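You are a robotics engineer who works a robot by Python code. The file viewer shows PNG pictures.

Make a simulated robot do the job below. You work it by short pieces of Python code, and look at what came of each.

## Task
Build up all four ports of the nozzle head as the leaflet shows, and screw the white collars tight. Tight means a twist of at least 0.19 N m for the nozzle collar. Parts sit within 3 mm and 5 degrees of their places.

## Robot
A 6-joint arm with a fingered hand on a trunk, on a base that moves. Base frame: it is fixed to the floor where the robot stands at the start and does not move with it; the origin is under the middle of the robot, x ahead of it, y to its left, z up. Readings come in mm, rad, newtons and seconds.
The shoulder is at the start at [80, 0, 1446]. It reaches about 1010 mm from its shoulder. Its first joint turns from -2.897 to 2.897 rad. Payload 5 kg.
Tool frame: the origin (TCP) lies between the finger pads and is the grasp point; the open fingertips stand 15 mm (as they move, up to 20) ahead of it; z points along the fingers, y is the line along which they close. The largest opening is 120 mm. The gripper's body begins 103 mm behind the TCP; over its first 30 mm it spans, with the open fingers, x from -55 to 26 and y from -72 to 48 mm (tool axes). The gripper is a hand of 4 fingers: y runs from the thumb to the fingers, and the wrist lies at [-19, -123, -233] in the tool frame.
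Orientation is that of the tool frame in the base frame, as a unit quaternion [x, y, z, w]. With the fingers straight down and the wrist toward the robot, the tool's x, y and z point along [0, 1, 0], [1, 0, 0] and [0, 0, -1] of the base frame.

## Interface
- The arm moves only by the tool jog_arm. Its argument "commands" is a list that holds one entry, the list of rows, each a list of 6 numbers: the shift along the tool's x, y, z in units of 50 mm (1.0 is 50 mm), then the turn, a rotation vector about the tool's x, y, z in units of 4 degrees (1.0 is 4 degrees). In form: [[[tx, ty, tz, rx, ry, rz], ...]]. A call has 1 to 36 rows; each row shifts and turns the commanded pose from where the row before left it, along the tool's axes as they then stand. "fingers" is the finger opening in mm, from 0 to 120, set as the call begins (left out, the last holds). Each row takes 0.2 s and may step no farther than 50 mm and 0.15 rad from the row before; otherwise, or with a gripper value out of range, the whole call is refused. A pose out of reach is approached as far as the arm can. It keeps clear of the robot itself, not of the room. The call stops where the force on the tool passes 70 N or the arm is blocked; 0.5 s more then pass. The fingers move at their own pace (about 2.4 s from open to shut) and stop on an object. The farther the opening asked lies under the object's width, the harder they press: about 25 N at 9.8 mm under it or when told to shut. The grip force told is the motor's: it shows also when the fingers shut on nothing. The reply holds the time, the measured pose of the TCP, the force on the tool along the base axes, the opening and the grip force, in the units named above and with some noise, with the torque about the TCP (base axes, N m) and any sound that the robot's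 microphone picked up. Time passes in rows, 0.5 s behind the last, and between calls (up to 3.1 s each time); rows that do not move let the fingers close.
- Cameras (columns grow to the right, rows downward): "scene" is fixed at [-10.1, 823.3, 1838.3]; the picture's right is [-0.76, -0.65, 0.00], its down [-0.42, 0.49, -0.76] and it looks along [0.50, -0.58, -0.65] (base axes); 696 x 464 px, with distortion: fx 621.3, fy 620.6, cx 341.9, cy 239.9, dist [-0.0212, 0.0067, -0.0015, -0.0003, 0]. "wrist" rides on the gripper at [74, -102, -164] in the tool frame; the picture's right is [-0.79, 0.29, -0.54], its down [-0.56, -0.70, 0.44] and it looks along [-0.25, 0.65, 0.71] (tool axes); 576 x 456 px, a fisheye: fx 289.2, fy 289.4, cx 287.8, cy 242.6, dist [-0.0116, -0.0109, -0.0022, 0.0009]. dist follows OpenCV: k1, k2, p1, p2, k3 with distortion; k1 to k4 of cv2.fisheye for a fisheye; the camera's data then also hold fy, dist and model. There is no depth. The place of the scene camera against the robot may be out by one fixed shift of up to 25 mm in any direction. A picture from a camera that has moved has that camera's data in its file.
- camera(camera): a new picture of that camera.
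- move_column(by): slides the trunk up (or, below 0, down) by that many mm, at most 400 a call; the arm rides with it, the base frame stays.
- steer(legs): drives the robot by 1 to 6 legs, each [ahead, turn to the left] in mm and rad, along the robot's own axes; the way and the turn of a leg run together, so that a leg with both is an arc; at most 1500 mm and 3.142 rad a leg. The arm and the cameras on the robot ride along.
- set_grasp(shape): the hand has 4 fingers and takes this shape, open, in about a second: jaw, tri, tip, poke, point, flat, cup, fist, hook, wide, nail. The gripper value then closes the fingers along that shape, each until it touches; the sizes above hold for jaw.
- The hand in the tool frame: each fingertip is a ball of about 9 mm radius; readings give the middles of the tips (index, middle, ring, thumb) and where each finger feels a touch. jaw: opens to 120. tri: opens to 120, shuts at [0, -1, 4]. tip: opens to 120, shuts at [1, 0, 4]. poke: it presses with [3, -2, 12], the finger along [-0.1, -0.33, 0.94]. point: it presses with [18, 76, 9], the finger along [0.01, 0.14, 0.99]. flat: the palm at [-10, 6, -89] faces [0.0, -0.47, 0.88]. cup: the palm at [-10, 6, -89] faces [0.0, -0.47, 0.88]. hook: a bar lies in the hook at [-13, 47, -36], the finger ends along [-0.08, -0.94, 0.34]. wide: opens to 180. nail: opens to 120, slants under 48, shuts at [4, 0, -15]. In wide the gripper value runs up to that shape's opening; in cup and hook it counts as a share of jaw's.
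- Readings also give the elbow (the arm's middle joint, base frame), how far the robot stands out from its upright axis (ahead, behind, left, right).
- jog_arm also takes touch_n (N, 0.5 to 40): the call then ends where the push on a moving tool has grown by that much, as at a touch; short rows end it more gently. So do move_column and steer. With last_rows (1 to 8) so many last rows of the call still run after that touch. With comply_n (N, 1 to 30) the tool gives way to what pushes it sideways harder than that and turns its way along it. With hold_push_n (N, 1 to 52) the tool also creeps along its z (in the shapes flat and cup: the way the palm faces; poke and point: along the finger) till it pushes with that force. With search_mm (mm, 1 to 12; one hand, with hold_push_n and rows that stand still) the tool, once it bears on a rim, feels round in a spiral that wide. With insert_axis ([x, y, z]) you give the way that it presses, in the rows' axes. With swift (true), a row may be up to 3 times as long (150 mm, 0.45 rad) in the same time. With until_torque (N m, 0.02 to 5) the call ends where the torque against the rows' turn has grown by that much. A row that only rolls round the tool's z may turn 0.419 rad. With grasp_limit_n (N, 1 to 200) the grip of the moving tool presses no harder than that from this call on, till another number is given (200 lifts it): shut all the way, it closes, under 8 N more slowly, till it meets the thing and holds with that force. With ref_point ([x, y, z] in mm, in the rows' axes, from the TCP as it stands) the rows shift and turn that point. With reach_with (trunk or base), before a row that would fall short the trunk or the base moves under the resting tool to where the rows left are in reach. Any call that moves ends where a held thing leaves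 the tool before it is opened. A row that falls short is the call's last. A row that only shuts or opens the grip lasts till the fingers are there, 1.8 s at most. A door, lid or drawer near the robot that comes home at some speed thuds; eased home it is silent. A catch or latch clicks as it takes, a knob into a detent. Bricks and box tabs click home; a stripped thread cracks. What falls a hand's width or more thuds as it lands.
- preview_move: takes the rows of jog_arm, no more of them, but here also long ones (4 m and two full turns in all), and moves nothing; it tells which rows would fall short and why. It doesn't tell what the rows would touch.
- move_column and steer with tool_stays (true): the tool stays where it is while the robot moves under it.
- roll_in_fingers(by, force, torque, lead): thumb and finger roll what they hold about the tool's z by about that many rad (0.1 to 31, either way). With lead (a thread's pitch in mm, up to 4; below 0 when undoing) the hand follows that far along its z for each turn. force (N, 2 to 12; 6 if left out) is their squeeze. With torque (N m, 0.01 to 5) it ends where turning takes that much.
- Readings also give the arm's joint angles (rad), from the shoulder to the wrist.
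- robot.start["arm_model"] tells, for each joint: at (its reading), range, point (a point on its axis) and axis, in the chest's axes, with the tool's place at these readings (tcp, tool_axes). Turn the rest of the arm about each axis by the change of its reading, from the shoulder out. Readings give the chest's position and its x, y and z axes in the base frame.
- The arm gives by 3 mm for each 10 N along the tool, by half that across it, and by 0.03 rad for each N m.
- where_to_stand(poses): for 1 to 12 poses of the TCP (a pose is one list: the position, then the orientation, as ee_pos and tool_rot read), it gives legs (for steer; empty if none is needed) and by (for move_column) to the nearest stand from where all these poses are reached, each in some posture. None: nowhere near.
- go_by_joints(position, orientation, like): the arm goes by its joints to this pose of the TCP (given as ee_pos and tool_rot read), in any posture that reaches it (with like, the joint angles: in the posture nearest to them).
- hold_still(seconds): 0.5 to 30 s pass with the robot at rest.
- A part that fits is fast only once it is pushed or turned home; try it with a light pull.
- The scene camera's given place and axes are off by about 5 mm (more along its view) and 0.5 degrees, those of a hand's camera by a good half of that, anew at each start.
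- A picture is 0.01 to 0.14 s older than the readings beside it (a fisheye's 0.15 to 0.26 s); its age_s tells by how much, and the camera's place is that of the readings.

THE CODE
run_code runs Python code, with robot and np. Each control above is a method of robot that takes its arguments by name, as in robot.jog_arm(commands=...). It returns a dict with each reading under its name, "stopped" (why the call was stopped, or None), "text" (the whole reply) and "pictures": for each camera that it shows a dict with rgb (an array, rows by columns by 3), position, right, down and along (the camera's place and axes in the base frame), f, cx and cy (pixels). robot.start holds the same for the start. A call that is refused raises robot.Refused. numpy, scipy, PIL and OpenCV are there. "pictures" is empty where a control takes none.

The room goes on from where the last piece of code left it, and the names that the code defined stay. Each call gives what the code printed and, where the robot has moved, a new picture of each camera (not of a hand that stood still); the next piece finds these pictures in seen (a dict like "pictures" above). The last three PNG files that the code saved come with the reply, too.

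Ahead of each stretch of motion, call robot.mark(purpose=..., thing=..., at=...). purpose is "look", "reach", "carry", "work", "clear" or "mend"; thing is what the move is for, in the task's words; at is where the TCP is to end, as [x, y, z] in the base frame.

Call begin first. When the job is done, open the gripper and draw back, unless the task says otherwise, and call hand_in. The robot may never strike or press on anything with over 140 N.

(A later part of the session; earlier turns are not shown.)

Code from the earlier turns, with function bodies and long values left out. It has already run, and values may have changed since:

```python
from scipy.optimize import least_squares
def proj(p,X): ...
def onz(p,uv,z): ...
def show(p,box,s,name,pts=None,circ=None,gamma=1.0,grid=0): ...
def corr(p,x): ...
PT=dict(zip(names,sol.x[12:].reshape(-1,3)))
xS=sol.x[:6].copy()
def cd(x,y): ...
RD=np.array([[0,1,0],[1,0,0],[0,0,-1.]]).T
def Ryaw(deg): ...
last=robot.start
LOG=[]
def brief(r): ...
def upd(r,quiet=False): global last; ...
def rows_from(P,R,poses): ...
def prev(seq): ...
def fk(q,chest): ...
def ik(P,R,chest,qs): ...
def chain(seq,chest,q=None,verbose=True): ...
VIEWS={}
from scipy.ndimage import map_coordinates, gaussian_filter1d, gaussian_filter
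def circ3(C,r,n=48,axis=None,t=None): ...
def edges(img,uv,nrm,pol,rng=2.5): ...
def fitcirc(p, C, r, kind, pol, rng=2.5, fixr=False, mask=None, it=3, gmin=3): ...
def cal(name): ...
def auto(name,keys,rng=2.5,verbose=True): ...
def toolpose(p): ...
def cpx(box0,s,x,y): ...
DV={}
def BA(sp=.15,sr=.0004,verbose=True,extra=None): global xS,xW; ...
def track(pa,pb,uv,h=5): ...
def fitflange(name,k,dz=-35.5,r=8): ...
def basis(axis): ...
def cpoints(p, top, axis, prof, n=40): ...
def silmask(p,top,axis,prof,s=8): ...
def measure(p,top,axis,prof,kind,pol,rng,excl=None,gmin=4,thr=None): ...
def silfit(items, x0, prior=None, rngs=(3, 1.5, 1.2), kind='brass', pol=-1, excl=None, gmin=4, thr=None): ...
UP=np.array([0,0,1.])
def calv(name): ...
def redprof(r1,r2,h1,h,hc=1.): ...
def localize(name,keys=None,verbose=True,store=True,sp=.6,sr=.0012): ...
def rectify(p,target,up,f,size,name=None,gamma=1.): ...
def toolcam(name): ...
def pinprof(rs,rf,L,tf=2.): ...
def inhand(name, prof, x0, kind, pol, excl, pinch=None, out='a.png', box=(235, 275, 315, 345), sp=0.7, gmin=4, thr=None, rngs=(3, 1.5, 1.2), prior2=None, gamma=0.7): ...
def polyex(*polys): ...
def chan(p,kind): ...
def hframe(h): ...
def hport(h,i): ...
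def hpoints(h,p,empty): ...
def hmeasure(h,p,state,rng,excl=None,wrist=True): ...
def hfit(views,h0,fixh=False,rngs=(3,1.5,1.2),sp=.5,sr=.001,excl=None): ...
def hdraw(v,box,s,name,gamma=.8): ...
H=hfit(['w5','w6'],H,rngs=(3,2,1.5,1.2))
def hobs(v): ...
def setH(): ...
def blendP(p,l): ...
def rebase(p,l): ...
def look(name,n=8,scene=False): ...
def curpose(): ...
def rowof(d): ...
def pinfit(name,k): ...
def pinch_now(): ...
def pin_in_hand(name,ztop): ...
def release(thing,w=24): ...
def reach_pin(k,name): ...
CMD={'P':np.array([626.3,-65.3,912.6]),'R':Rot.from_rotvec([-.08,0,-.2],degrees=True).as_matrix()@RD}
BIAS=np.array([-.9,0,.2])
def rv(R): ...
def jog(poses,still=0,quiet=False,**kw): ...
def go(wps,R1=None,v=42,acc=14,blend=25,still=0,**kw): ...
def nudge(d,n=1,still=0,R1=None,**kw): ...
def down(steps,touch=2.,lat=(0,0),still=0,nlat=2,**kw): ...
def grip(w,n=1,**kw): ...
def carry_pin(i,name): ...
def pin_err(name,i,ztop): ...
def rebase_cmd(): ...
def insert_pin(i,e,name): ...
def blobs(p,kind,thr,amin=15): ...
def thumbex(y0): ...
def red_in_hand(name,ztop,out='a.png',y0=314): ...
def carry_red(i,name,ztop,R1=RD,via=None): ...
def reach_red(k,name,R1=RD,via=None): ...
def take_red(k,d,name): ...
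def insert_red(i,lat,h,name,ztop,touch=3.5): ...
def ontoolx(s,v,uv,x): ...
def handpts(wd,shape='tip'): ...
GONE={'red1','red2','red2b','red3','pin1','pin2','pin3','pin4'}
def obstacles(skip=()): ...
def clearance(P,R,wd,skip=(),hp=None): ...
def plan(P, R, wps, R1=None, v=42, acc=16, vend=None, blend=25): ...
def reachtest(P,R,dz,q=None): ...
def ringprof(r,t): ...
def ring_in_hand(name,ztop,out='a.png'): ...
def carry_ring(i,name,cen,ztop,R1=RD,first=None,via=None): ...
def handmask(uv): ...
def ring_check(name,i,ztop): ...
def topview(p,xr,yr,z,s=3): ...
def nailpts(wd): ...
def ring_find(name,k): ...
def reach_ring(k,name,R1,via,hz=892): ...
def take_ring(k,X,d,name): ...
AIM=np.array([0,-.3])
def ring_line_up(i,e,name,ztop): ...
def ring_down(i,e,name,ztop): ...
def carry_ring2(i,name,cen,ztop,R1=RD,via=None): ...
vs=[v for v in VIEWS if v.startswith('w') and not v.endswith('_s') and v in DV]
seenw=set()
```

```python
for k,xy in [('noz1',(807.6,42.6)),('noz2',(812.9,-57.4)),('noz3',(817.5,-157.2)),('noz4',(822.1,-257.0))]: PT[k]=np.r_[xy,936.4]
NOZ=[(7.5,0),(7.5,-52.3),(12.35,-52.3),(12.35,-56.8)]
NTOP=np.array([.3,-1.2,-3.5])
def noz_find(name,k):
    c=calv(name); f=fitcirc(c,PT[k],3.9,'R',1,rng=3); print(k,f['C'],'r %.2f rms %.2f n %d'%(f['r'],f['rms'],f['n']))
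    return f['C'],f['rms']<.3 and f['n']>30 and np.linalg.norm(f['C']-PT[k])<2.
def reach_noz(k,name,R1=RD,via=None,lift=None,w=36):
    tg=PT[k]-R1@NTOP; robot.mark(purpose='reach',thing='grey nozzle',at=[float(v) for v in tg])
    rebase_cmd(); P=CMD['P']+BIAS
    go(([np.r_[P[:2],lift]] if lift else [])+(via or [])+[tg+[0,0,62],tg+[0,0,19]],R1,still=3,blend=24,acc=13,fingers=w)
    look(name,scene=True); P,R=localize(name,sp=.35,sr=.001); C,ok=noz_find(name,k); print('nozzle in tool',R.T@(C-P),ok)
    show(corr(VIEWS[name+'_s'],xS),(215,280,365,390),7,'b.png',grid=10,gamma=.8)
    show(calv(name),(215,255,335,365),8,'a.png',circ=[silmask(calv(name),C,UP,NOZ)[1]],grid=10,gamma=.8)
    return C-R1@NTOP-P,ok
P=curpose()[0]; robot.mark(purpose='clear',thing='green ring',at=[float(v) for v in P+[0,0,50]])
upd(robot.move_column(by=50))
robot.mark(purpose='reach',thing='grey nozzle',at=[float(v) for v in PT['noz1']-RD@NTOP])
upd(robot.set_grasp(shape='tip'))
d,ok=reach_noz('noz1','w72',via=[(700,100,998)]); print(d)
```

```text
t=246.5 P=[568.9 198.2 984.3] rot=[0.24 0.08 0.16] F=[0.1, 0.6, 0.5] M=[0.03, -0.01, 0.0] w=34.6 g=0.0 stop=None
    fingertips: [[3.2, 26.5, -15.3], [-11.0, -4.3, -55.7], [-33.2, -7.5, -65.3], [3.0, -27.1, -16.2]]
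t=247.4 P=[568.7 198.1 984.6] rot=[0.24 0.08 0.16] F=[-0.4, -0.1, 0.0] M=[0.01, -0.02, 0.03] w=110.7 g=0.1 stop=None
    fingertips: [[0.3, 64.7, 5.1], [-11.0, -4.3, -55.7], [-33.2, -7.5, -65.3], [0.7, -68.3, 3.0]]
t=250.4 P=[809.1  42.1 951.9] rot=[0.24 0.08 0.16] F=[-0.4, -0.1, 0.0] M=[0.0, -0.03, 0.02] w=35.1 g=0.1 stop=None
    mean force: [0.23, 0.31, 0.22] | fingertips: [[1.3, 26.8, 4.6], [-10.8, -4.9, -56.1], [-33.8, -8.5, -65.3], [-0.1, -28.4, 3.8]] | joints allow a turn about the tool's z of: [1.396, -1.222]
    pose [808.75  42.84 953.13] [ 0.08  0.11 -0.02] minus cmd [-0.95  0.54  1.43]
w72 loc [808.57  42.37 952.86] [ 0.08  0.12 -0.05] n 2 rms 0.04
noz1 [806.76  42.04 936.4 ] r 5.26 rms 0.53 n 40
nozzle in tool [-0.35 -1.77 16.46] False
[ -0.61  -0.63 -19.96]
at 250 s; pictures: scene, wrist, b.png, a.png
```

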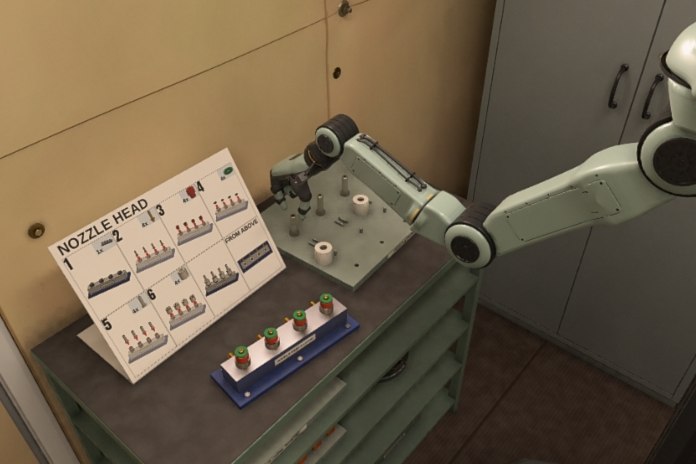

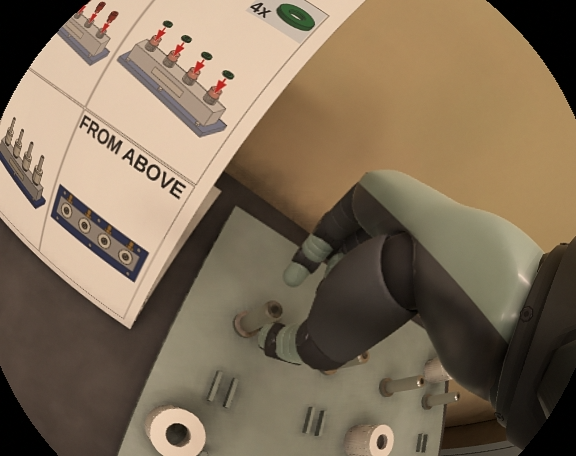

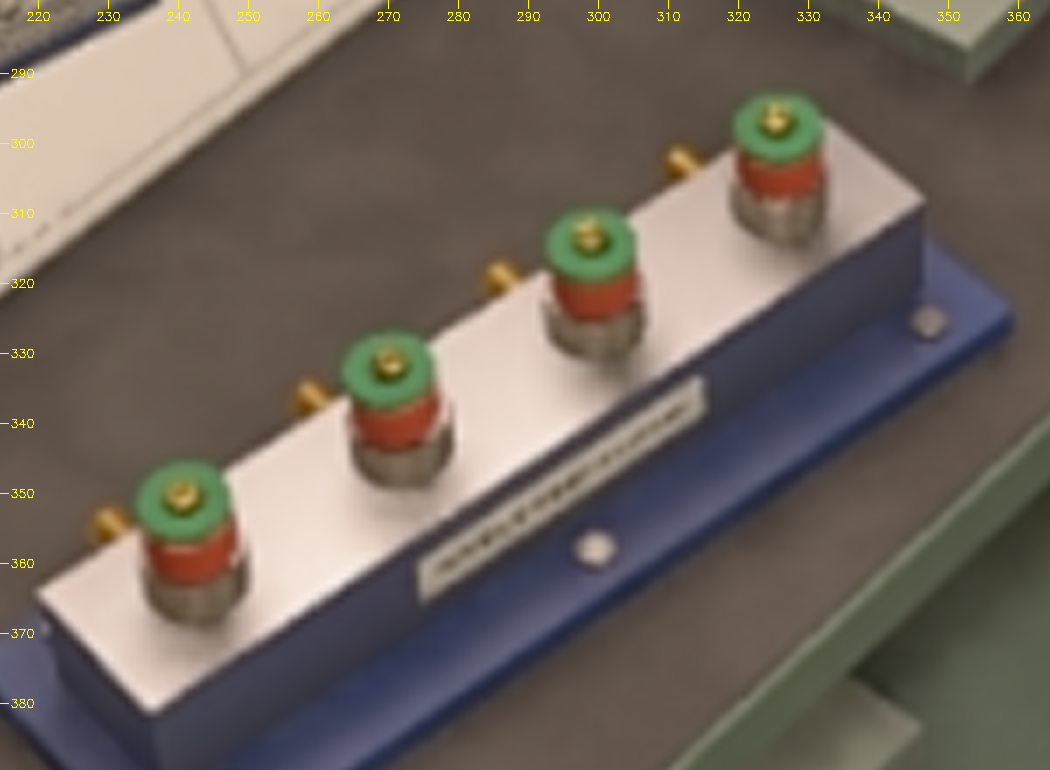

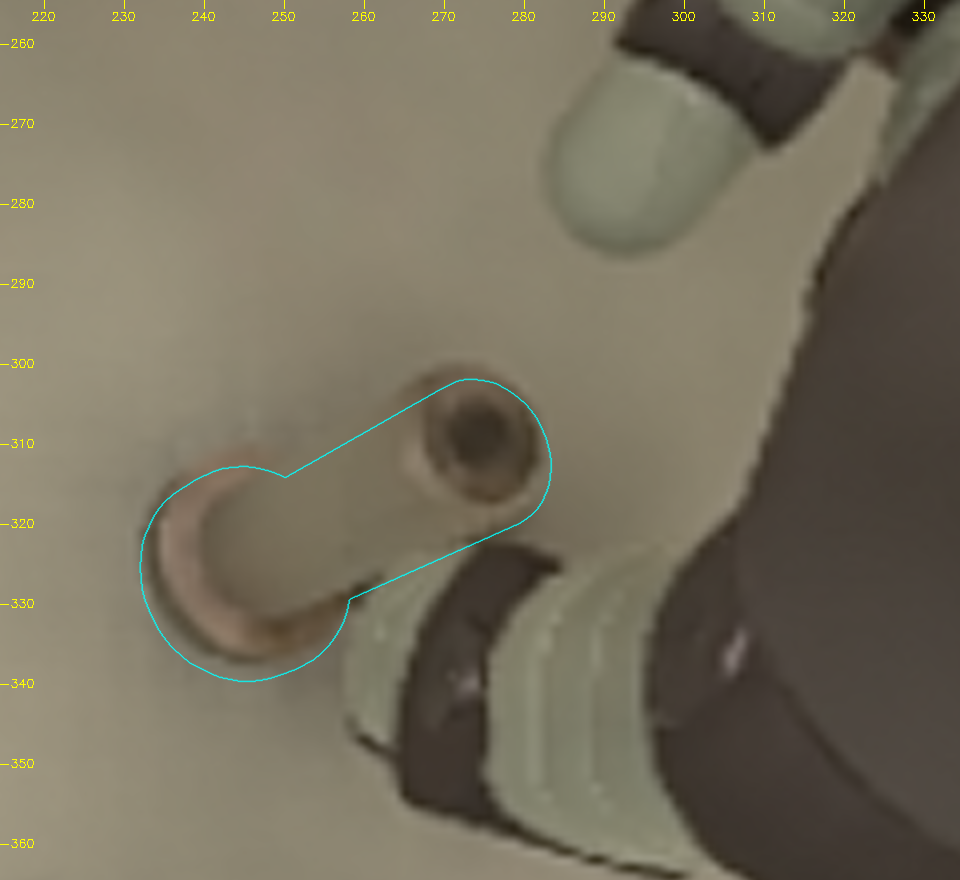

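```python
c=calv('w72'); C0=onz(c,np.array([274.6,308.6]),936.4); print(C0)
for r,rng in [(3.8,1.2),(6.8,1.5)]:
    f=fitcirc(c,np.ravel(C0),r,'G',1,rng=rng,gmin=1.5); print(f)
print(proj(c,PT['noz1']))
show(c,(225,290,295,350),14,'a.png',circ=[silmask(c,np.ravel(C0),UP,NOZ)[1]],grid=10,gamma=.8)
s=corr(VIEWS['w72_s'],xS); u=proj(s,PT['noz1'])[0].astype(int); show(s,(u[0]-25,u[1]-25,u[0]+45,u[1]+35),14,'b.png',circ=[silmask(s,np.ravel(C0),UP,NOZ)[1],silmask(s,PT['noz2'],UP,NOZ)[1]],grid=10,gamma=.8)
```

```text
[[808.53  43.15 936.4 ]]
{'C': array([808.25,  43.2 , 936.4 ]), 'r': np.float64(3.5972232590781434), 'uv': array([274.43, 308.87]), 'rms': np.float64(0.25496624231330023), 'n': 40}
{'C': array([808.36,  43.16, 936.4 ]), 'r': np.float64(6.796859639458913), 'uv': array([274.51, 308.78]), 'rms': np.float64(0.4143144016645842), 'n': 46}
[[274.8  309.95]]
at 250 s; pictures: a.png, b.png
```

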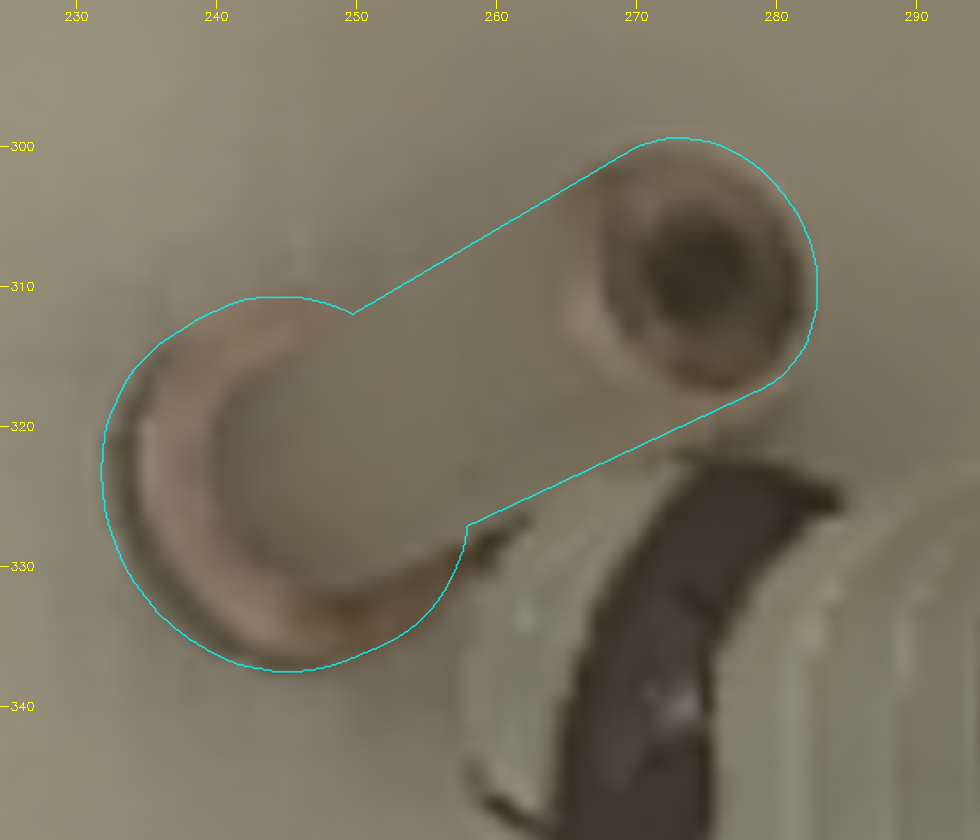

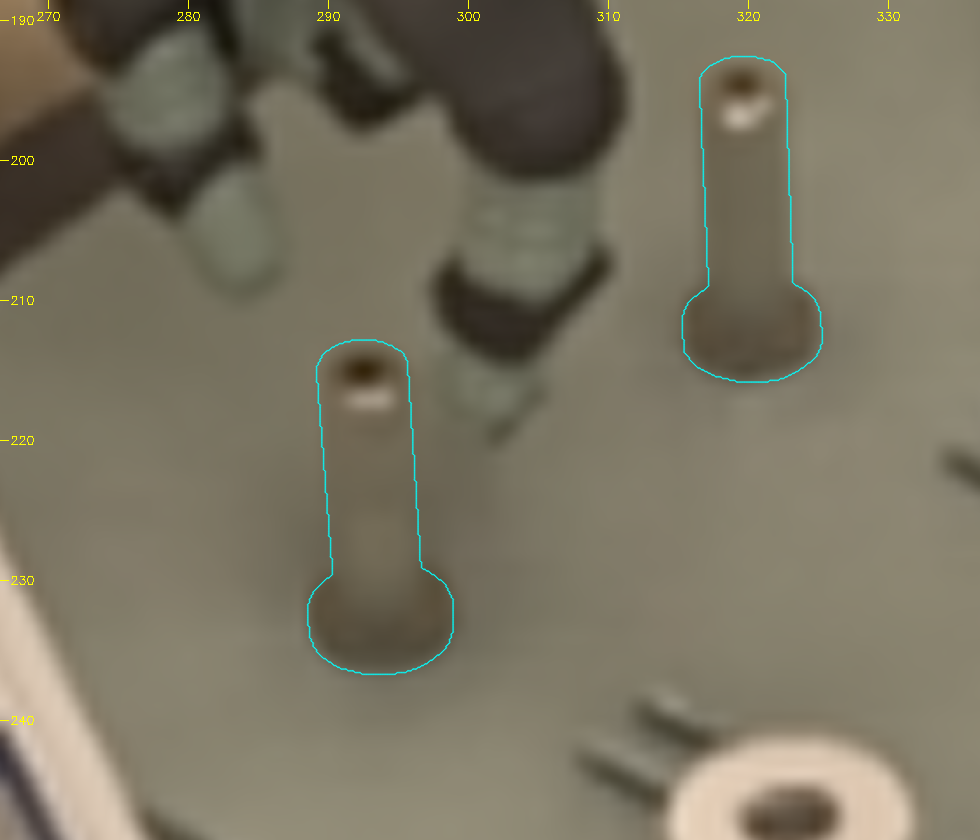

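```python
def darkspot(c,uv,rad=4,sig=1.8):
    g=gaussian_filter(chan(c,'G'),sig); u,v=np.meshgrid(np.arange(-rad,rad+.01,.1),np.arange(-rad,rad+.01,.1))
    val=map_coordinates(g,[v+uv[1],u+uv[0]],order=3); val[np.hypot(u,v)>rad]=999; j=np.argmin(val); return np.array([u.flat[j]+uv[0],v.flat[j]+uv[1]])
def noz_find(name,k):
    c=calv(name); u=darkspot(c,proj(c,PT[k])[0],rad=5); C0=np.ravel(onz(c,u,PT[k][2]))
    f=fitcirc(c,C0,3.75,'G',1,rng=1.2,gmin=1.5); print(k,C0,f['C'],'r %.2f rms %.2f n %d'%(f['r'],f['rms'],f['n']))
    return f['C'],f['rms']<.4 and f['n']>26 and np.linalg.norm(f['C']-PT[k])<2.5 and np.linalg.norm(f['C']-C0)<1
def take_noz(k,d,name):
    rebase_cmd(); P=CMD['P']+BIAS
    go([P+[d[0],d[1],-6],P+d],None,v=10,acc=7,blend=3,still=2)
    look(name); P,R=localize(name,sp=.35,sr=.001); C,ok=noz_find(name,k); e=R.T@(C-P); print('nozzle in tool',e,ok)
    assert ok and np.linalg.norm(e[:2]-NTOP[:2])<2.6
    c=e-NTOP; c[2]=0 if abs(c[2])<1 else c[2]
    nudge(R@c*.9,n=1,still=5,fingers=0,grasp_limit_n=6)
    look(name+'g',scene=True); P,R=localize(name+'g',sp=.35,sr=.001); C2,ok=noz_find(name+'g',k); print('top in tool',R.T@(C2-P),'before',R.T@(C-P),'pinch',pinch_now())
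    show(calv(name+'g'),(230,275,310,350),12,'b.png',circ=[silmask(calv(name+'g'),C2,UP,NOZ)[1]],grid=10,gamma=.8)
    assert last['gripper_force']>3 and last['width']>9
    return (R.T@(C2-P))
NOZ=[(6.85,0),(7.7,-2.5),(7.7,-52.6),(12.3,-52.6),(12.3,-56.6)]
P,R=toolpose(corr(VIEWS['w72'],DV['w72'])); C,ok=noz_find('w72','noz1'); d=C-RD@NTOP-P; print(d,ok)
ntop=take_noz('noz1',d,'w73')
```

```text
noz1 [808.12  42.99 936.4 ] [808.25  43.2  936.4 ] r 3.60 rms 0.25 n 40
[  0.88   0.53 -19.96] True
t=251.7 P=[807.8  42.4 929.5] rot=[0.24 0.08 0.16] F=[0.1, 0.3, -1.1] M=[-0.01, 0.0, 0.0] w=35.1 g=0.1 stop=None
    mean force: [-0.13, -0.45, 0.13] | fingertips: [[1.3, 26.8, 4.6], [-10.8, -4.9, -56.1], [-33.8, -8.5, -65.3], [-0.1, -28.4, 3.8]] | joints allow a turn about the tool's z of: [1.396, -1.222]
    pose [808.76  42.83 931.09] [ 0.11  0.12 -0.07] minus cmd [-1.32 -0.55 -1.98]
w73 loc [808.63  42.87 931.23] [ 0.1   0.13 -0.05] n 2 rms 0.02
noz1 [807.37  43.41 936.4 ] [807.71  43.69 936.4 ] r 3.06 rms 0.43 n 40
nozzle in tool [ 0.83 -0.94 -5.17] False
Traceback (most recent call last):
  File "code109", line 21, in <module>
    ntop=take_noz('noz1',d,'w73')
  File "code109", line 12, in take_noz
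    assert ok and np.linalg.norm(e[:2]-NTOP[:2])<2.6
           ^^^^^^^^^^^^^^^^^^^^^^^^^^^^^^^^^^^^^^^^^
AssertionError
at 252 s; pictures: scene, wrist
```

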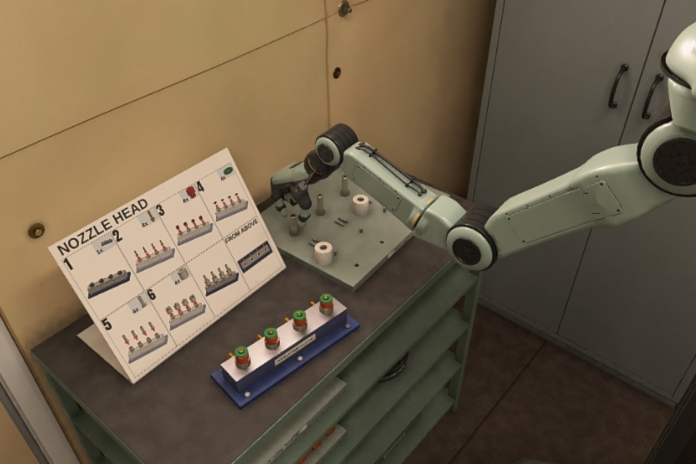

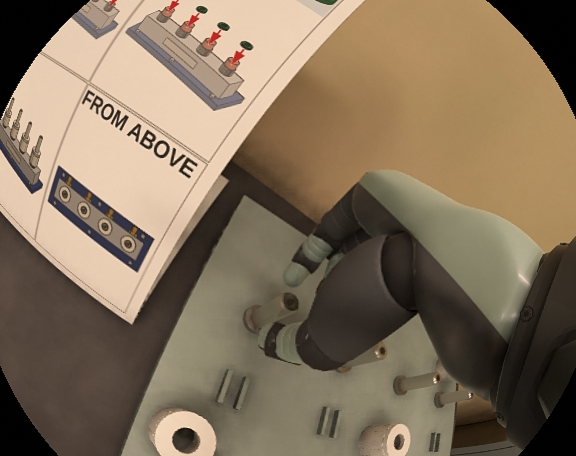

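```python
c=calv('w73'); P,R=toolpose(corr(VIEWS['w73'],DV['w73']))
show(c,(235,280,310,345),14,'a.png',circ=[silmask(c,np.array([808.2,43.2,936.4]),UP,NOZ)[1]],grid=10,gamma=.6)
show(c,(235,280,310,345),14,'b.png',grid=10,gamma=.6)
```

```text
at 252 s; pictures: a.png, b.png
```

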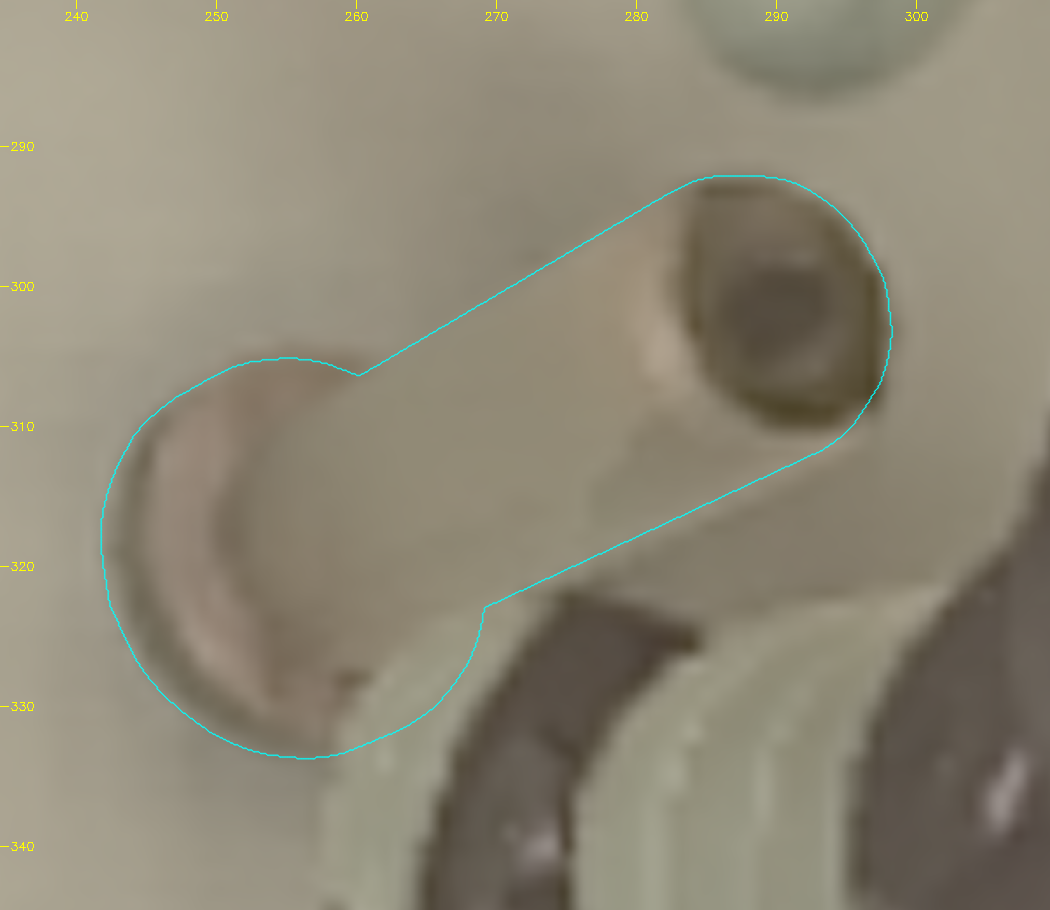

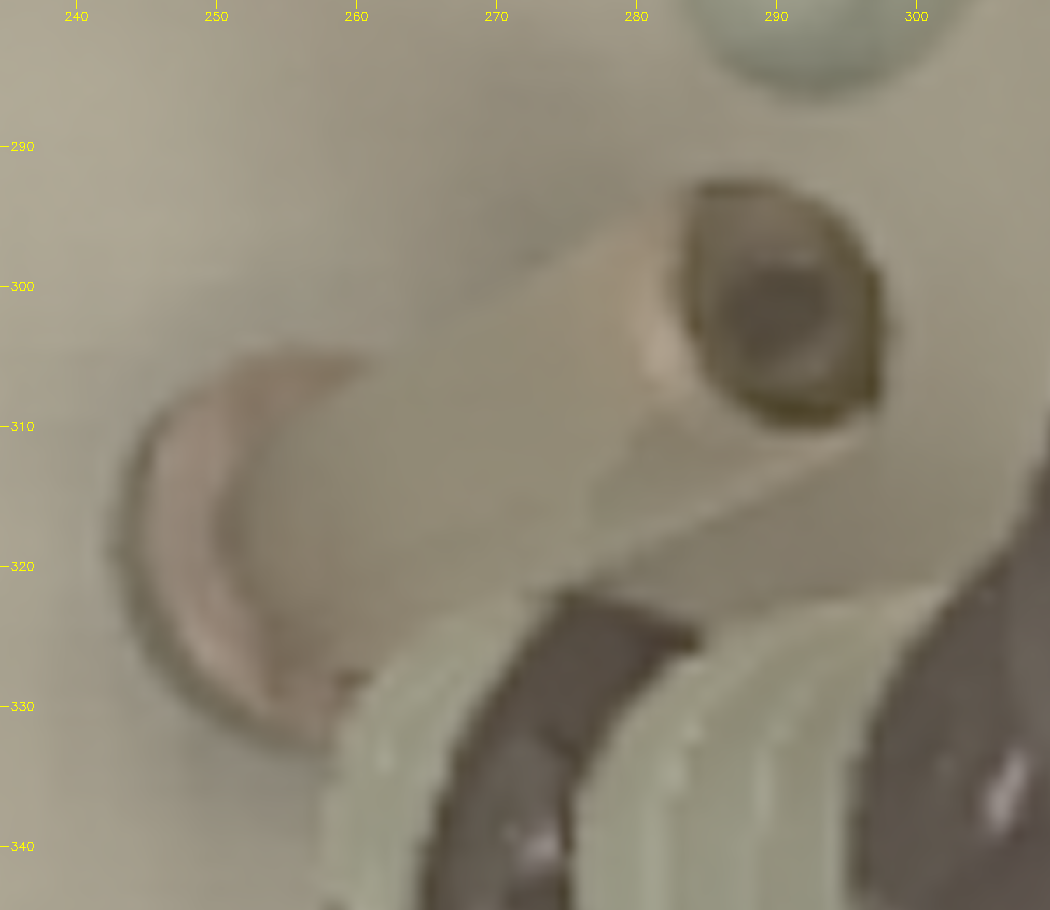

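```python
def noz_find(name,k):
    c=calv(name); u=darkspot(c,proj(c,PT[k])[0],rad=5,sig=3.5); C0=np.ravel(onz(c,u,PT[k][2]))
    f=fitcirc(c,C0,6.7,'G',1,rng=1.5,gmin=2,mask=lambda t,E:E[:,1]<np.where(last['width']<25,306,322)); print(k,C0,f['C'],'r %.2f rms %.2f n %d'%(f['r'],f['rms'],f['n']))
    return f['C'],f['rms']<.5 and f['n']>26 and np.linalg.norm(f['C']-PT[k])<2.5 and abs(f['r']-6.7)<.6
def pinch_noz(k,C,P,R,name):
    e=R.T@(C-P); c=e-NTOP; c[2]=0 if abs(c[2])<2.5 else c[2]
    nudge(R@c*.9,n=1,still=5,fingers=0,grasp_limit_n=6)
    look(name+'g',scene=True); P,R=localize(name+'g',sp=.35,sr=.001); C2,ok=noz_find(name+'g',k); print('top in tool',R.T@(C2-P),'before',R.T@(C-P),'pinch',pinch_now())
    show(calv(name+'g'),(235,280,310,345),14,'b.png',circ=[silmask(calv(name+'g'),C2,UP,NOZ)[1]],grid=10,gamma=.7)
    assert last['gripper_force']>3 and last['width']>9
    return (R.T@(C2-P))
def take_noz(k,d,name):
    rebase_cmd(); P=CMD['P']+BIAS
    go([P+[d[0],d[1],-6],P+d],None,v=10,acc=7,blend=3,still=2)
    look(name); P,R=localize(name,sp=.35,sr=.001); C,ok=noz_find(name,k); e=R.T@(C-P); print('nozzle in tool',e,ok)
    assert ok and np.linalg.norm(e[:2]-NTOP[:2])<2.6
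    return pinch_noz(k,C,P,R,name)
C,ok=noz_find('w73','noz1'); print(R.T@(C-P),ok); assert ok
ntop=pinch_noz('noz1',C,P,R,'w73')
```

```text
noz1 [807.38  42.52 936.4 ] [808.2   42.96 936.4 ] r 6.71 rms 0.36 n 47
[ 0.1  -0.45 -5.17] True
t=254.3 P=[809.7  42.8 930.2] rot=[0.24 0.08 0.16] F=[0.0, -0.3, 0.1] M=[-0.01, 0.02, 0.0] w=11.5 g=6.3 stop=None
    mean force: [0.33, -0.07, 0.0] | fingertips: [[2.3, 14.6, 4.6], [-11.1, -2.6, -68.7], [-32.5, -5.6, -78.0], [-0.5, -14.3, 2.9]] | touch: [[-0.2, 8.4, 4.4], -, -, [-0.5, -6.7, 3.9]] | joints allow a turn about the tool's z of: [1.396, -1.222]
    pose [810.26  42.71 931.68] [-0.    0.19 -0.04] minus cmd [-0.5  -0.48 -1.39]
w73g loc [809.67  43.58 931.08] [ 0.03  0.22 -0.06] n 2 rms 0.01
noz1 [810.35  42.68 936.4 ] [810.1   42.12 936.4 ] r 6.67 rms 0.38 n 31
top in tool [-1.45  0.41 -5.32] before [-0.62 -1.49 -5.32] pinch [0.27 0.5  3.95]
at 254 s; pictures: scene, wrist, b.png
```

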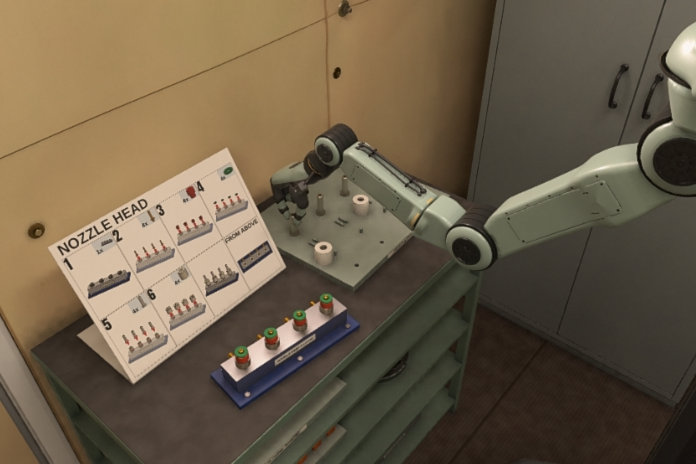

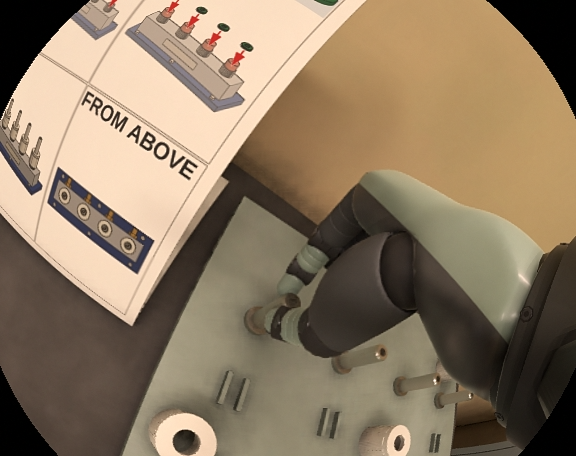

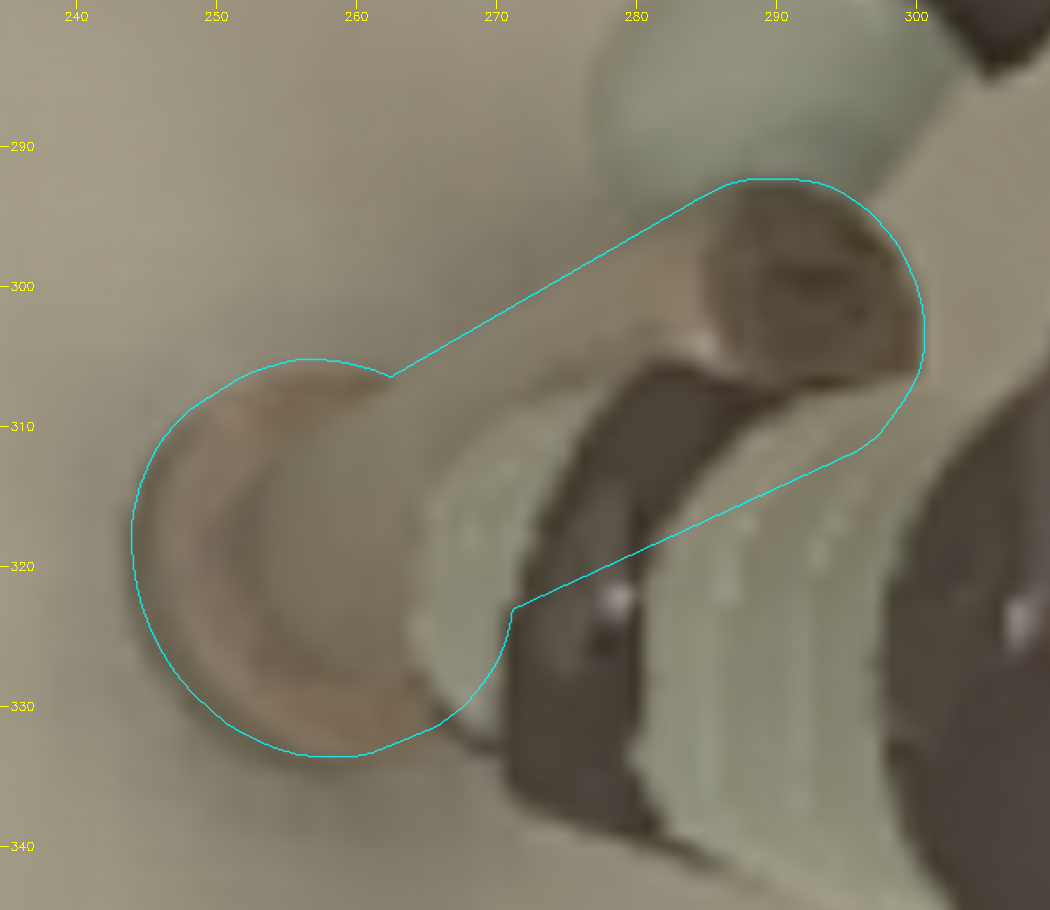

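```python
NL=56.6
def carry_noz(i,name,ntop,via,R1=RD,bot=None):
    bot=np.array([ntop[0],ntop[1],ntop[2]+NL]) if bot is None else bot
    tg=hport(H,i)+[0,-.3,21.5+7]-R1@bot; robot.mark(purpose='carry',thing='grey nozzle',at=[float(v) for v in tg-[0,0,10.5]])
    rebase_cmd(); P=CMD['P']+BIAS
    pre=[(CMD['P']+[0,0,z],CMD['R']) for z in (5,14)]
    wps=np.array([np.r_[P[:2],1018]]+via+[tg+[0,0,22],tg])-BIAS
    jog(pre+plan(pre[-1][0],CMD['R'],wps,R1,42,13,blend=24),still=3)
    look(name,scene=True); hfit([name],H,fixh=True,sp=.35)
    P,R=toolpose(corr(VIEWS[name],DV[name])); print('nominal bottom - pin tip',P+R@bot-hport(H,i)-[0,0,21.5])
    c=toolcam(name); ax=bot-ntop; ax/=np.linalg.norm(ax)
    show(c,(225,280,310,350),12,'a.png',circ=[silmask(c,ntop,-ax,NOZ)[1]],grid=10,gamma=.7)
    s=corr(VIEWS[name+'_s'],xS); u=proj(s,hport(H,i))[0].astype(int)
    show(s,(u[0]-30,u[1]-50,u[0]+30,u[1]+10),16,'c.png',grid=10,gamma=.7,circ=[silmask(s,P+R@ntop,-R@ax,NOZ)[1]])
GONE.add('noz1')
carry_noz(3,'w74',ntop,[(715,125,1028)],bot=np.array([-.8,-.8,ntop[2]+NL]))
```

```text
t=258.4 P=[ 594.1  406.  1005.5] rot=[0.24 0.08 0.16] F=[0.1, 0.1, -1.0] M=[-0.03, 0.02, -0.01] w=11.6 g=6.2 stop=None
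    mean force: [-0.03, 0.09, -0.72] | fingertips: [[2.3, 14.6, 4.6], [-11.1, -2.6, -68.7], [-32.7, -5.2, -77.6], [1.0, -14.8, 2.9]] | touch: [[0.3, 8.1, 5.7], -, -, [-0.8, -6.6, 3.9]] | joints allow a turn about the tool's z of: [0.873, -2.618]
    pose [ 595.07  405.15 1006.58] [ 0.03 -0.07 -0.11] minus cmd [-1.57  0.47 -0.02]
w74 pose [ 594.44  405.1  1006.11] [ 0.01 -0.03 -0.06] d [-0.33  0.61 -0.04] n 164 med 0.12
nominal bottom - pin tip [-1.27  0.13  6.3 ]
at 258 s; pictures: scene, wrist, a.png, c.png
```

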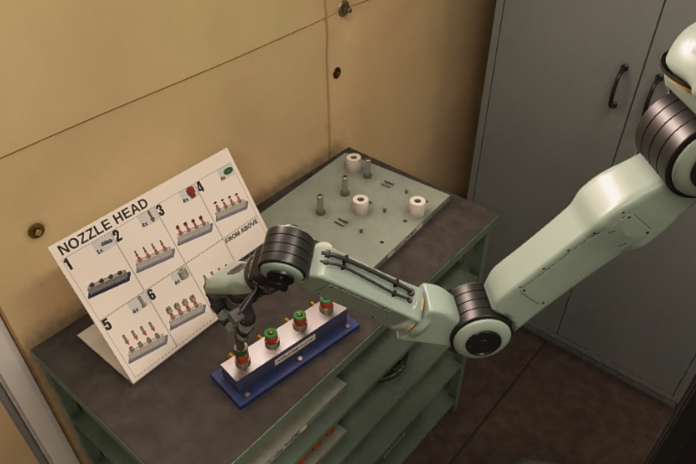

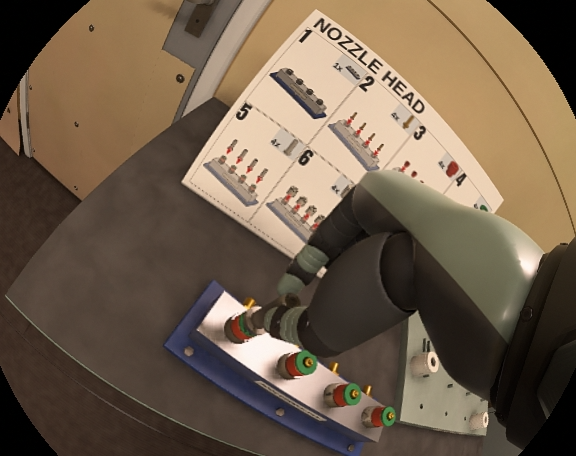

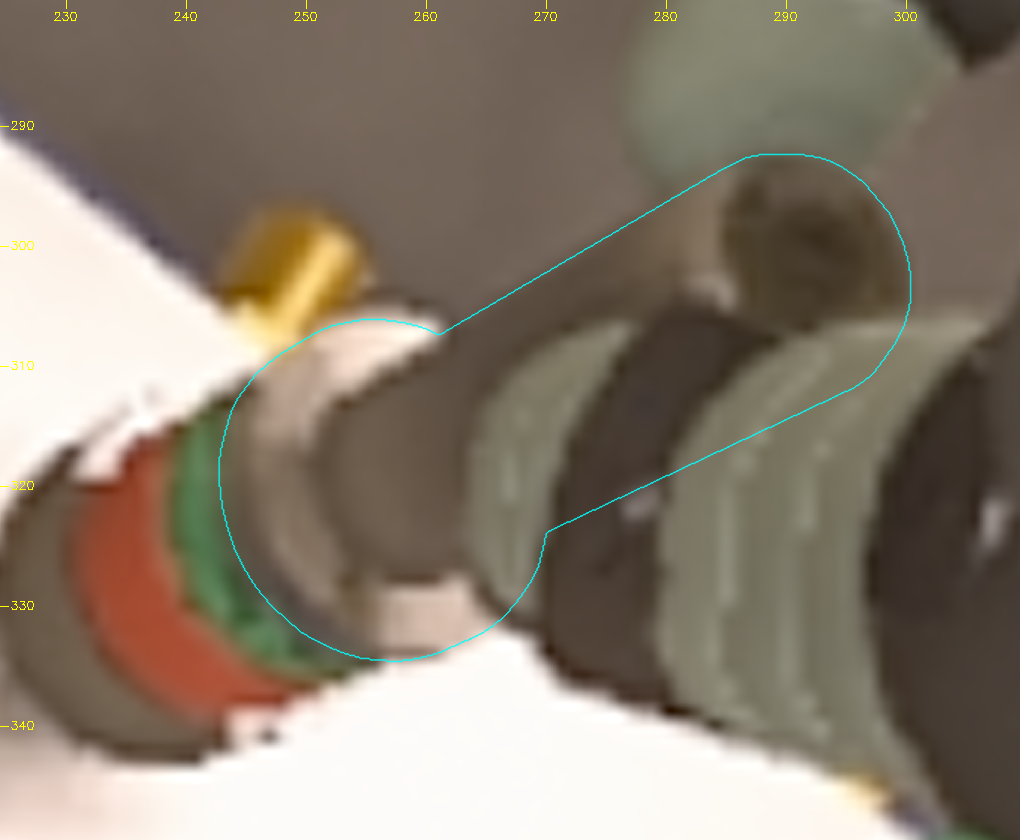

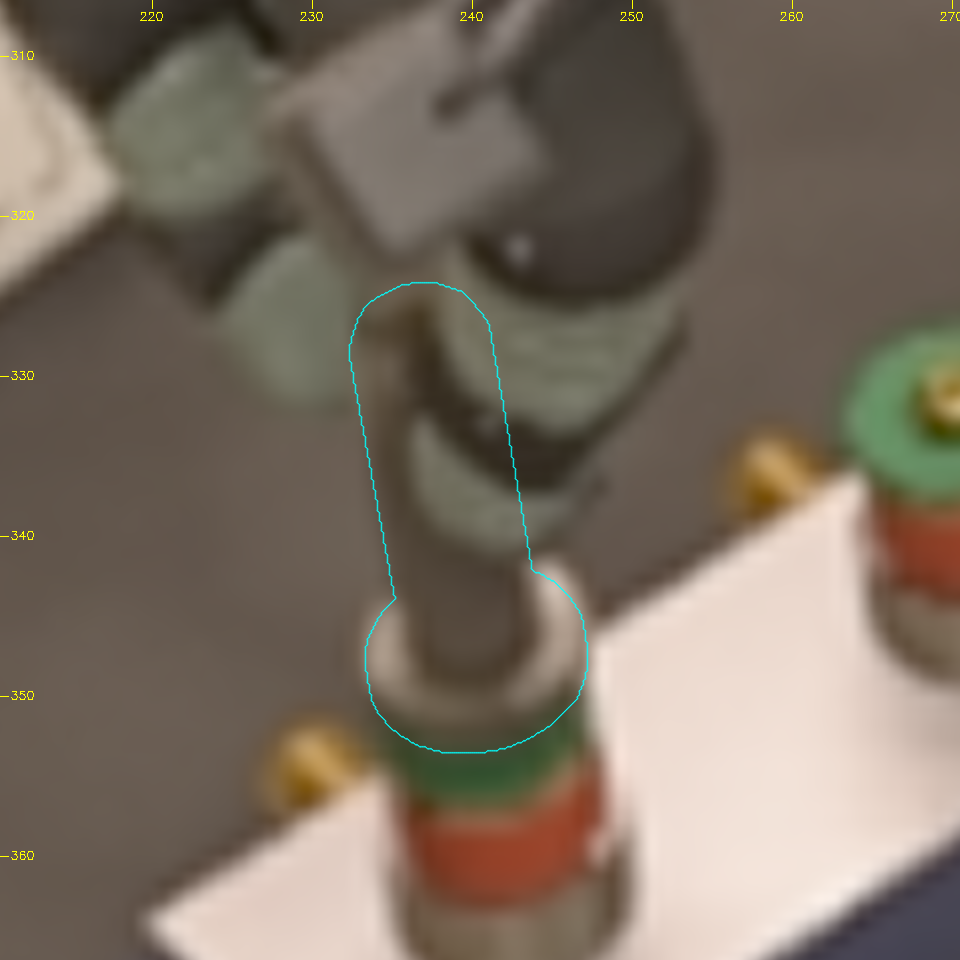

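```python
def arcfit(c,arcs,x0,rngs=(2,1.2,1.)):
    # arcs: (r,dz,kind,pol,angle range in the picture (deg from the left, + up),gmin); x: centre x,y at z0
    x=np.array(x0[:2],float); t=np.linspace(0,2*np.pi,72,endpoint=False); rep=[]
    for rng in rngs:
        ms=[]
        for r,dz,kind,pol,ar,gmin in arcs:
            C=np.r_[x,x0[2]+dz]; uv=proj(c,circ3(C,r,t=t)); tg=proj(c,circ3(C,r,t=t+.01))-uv; n=np.c_[tg[:,1],-tg[:,0]]; n/=np.linalg.norm(n,axis=1)[:,None]
            o=uv-proj(c,C); n*=np.sign(np.sum(n*o,1))[:,None]; a=np.degrees(np.arctan2(-o[:,1],-o[:,0])); k=(a>ar[0])&(a<ar[1])
            off,g=edges(chan(c,kind),uv[k],n[k],pol,rng); E=uv[k]+n[k]*off[:,None]; w=g>gmin
            ms.append((r,dz,t[k][w],E[w],n[k][w]))
        f=lambda x:[np.sum((proj(c,circ3(np.r_[x,x0[2]+dz],r,t=tt))-E)*n,1) if len(tt) else np.zeros(0) for r,dz,tt,E,n in ms]
        s=least_squares(lambda x:np.concatenate(f(x)),x,loss='soft_l1',f_scale=.25); x=s.x
    return np.r_[x,x0[2]],[(len(e),round(float(e.mean()),2) if len(e) else 0,round(float(e.std()),2) if len(e) else 0) for e in f(x)],np.vstack([m[3] for m in ms])
def flange(name,i,zb,x0=None,out='a.png'):
    c=calv(name); P,R=toolpose(corr(VIEWS[name],DV[name])); B=P+R@np.array([-.8,-.8,zb] if x0 is None else x0)
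    B,rep,E=arcfit(c,[(7.7,4,'l_R',1,(-115,100),4),(12.3,4,'l_R',-1,(-70,30),4),(12.3,0,'green',1,(-70,30),3)],B)
    G,rep2,E2=arcfit(c,[(12.2,0,'green',-1,(-70,35),3)],hport(H,i)+[0,0,16])
    print('flange - pin tip',B-hport(H,i)-[0,0,21.5],rep,'in tool',R.T@(B-P)); print('ring - port',G-hport(H,i),rep2)
    show(c,(225,295,280,345),18,out,circ=[proj(c,circ3(B,12.3)),proj(c,circ3(B+[0,0,4],12.3)),proj(c,circ3(B+[0,0,4],7.7)),proj(c,circ3(hport(H,i)+[0,0,16],12.2))],pts=np.vstack([E,E2]),grid=10,gamma=.7)
    return B-hport(H,i)-[0,0,21.5],R.T@(B-P)
zb=ntop[2]+NL; e,bot=flange('w74',3,zb)
c=calv('w74')
for j in range(3):
    f=fitcirc(c,hport(H,j)+[0,0,18],12.2,'green',-1,rng=2); g=fitcirc(c,hport(H,j)+[0,0,18],4.6,'green',1,rng=2); print(j,f['C']-hport(H,j),f['r'],f['rms'],g['C']-hport(H,j),g['r'],g['rms'])
```

```text
flange - pin tip [-0.96 -0.19  6.3 ] [(38, -0.15, 0.26), (18, 0.46, 0.2), (14, -0.56, 0.21)] in tool [-1.13 -0.49 51.28]
ring - port [-0.43 -0.66 16.  ] [(20, -0.0, 0.08)]
0 [-1.18  0.97 18.  ] 13.095429531670089 0.5833653816044171 [-0.31 -1.83 18.  ] 5.629602631073566 0.4335794665699662
1 [-0.94  0.35 18.  ] 12.95574734460118 0.49249666510134055 [ 0.27 -1.98 18.  ] 5.277197981084856 0.42233705107685837
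2 [ 0.16  1.   18.  ] 12.507537117506317 0.45841323180660154 [ 1.49 -1.3  18.  ] 5.052926214772864 0.35989515203975647
at 258 s; pictures: a.png
```

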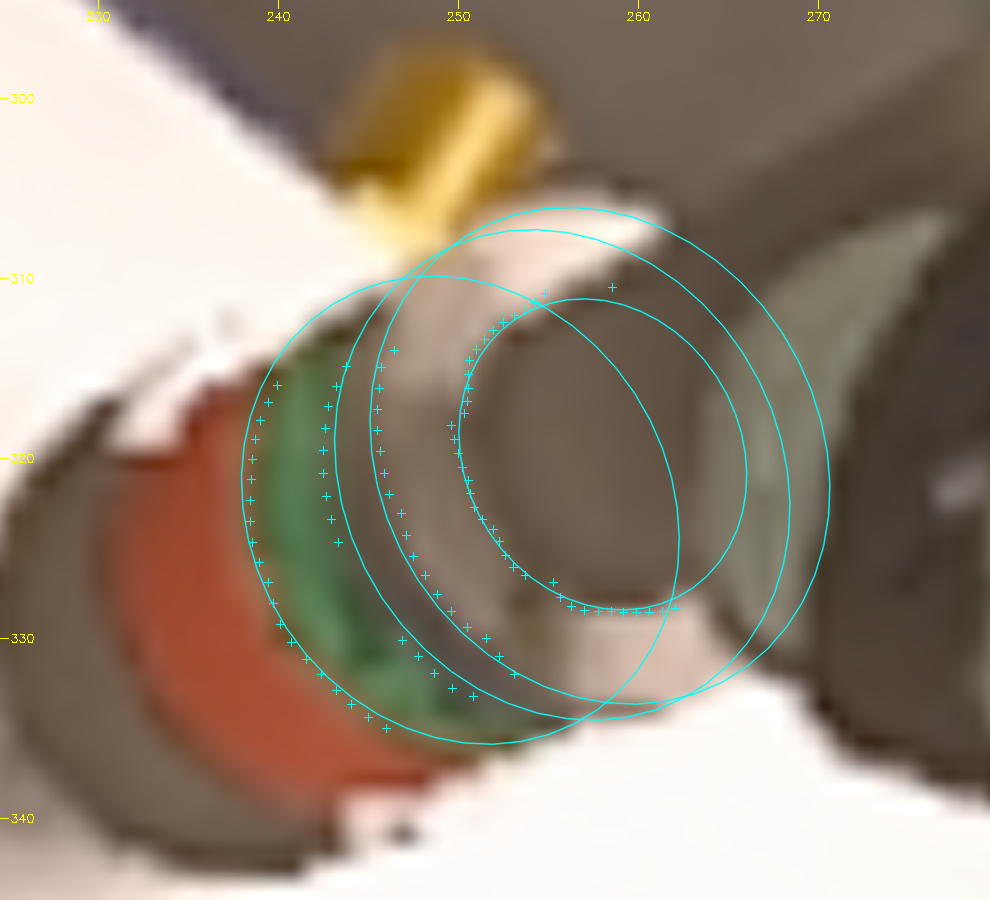

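```python
def noz_check(name,i,bot):
    look(name); hfit([name],H,fixh=True,sp=.35); return flange(name,i,bot[2],x0=bot)
def noz_line_up(i,e,bot,name):
    h=e[2]-2.
    n=max(2,int(round(h/2))); rebase_cmd(); down([h/n]*n,touch=None,lat=AIM-e[:2]-[0,.2],still=3)
    return noz_check(name,i,bot)
e,bot=noz_line_up(3,e,bot,'w75')
```

```text
t=259.7 P=[ 595.7  403.1 1001.3] rot=[0.24 0.08 0.16] F=[0.4, 0.7, -1.0] M=[-0.01, 0.02, -0.01] w=11.6 g=5.8 stop=None
    mean force: [-0.09, 0.34, -0.91] | fingertips: [[2.3, 14.6, 4.6], [-11.1, -2.6, -68.7], [-32.7, -5.2, -77.6], [1.0, -14.8, 2.9]] | touch: [[0.3, 7.5, 5.3], -, -, [-0.6, -7.3, 3.6]] | joints allow a turn about the tool's z of: [0.873, -2.618]
    pose [ 596.02  404.5  1001.62] [ 0.16  0.1  -0.09] minus cmd [-0.46 -0.34 -0.56]
w75 pose [ 595.74  404.12 1001.56] [ 0.07  0.14 -0.02] d [ 0.06  0.36 -0.03] n 165 med 0.12
flange - pin tip [ 0.08 -1.11  1.75] [(34, -0.07, 0.29), (12, 0.52, 0.1), (18, -0.35, 0.24)] in tool [-1.12 -0.6  51.28]
ring - port [-0.15 -0.34 16.  ] [(19, 0.0, 0.15)]
at 260 s; pictures: scene, wrist, a.png
```

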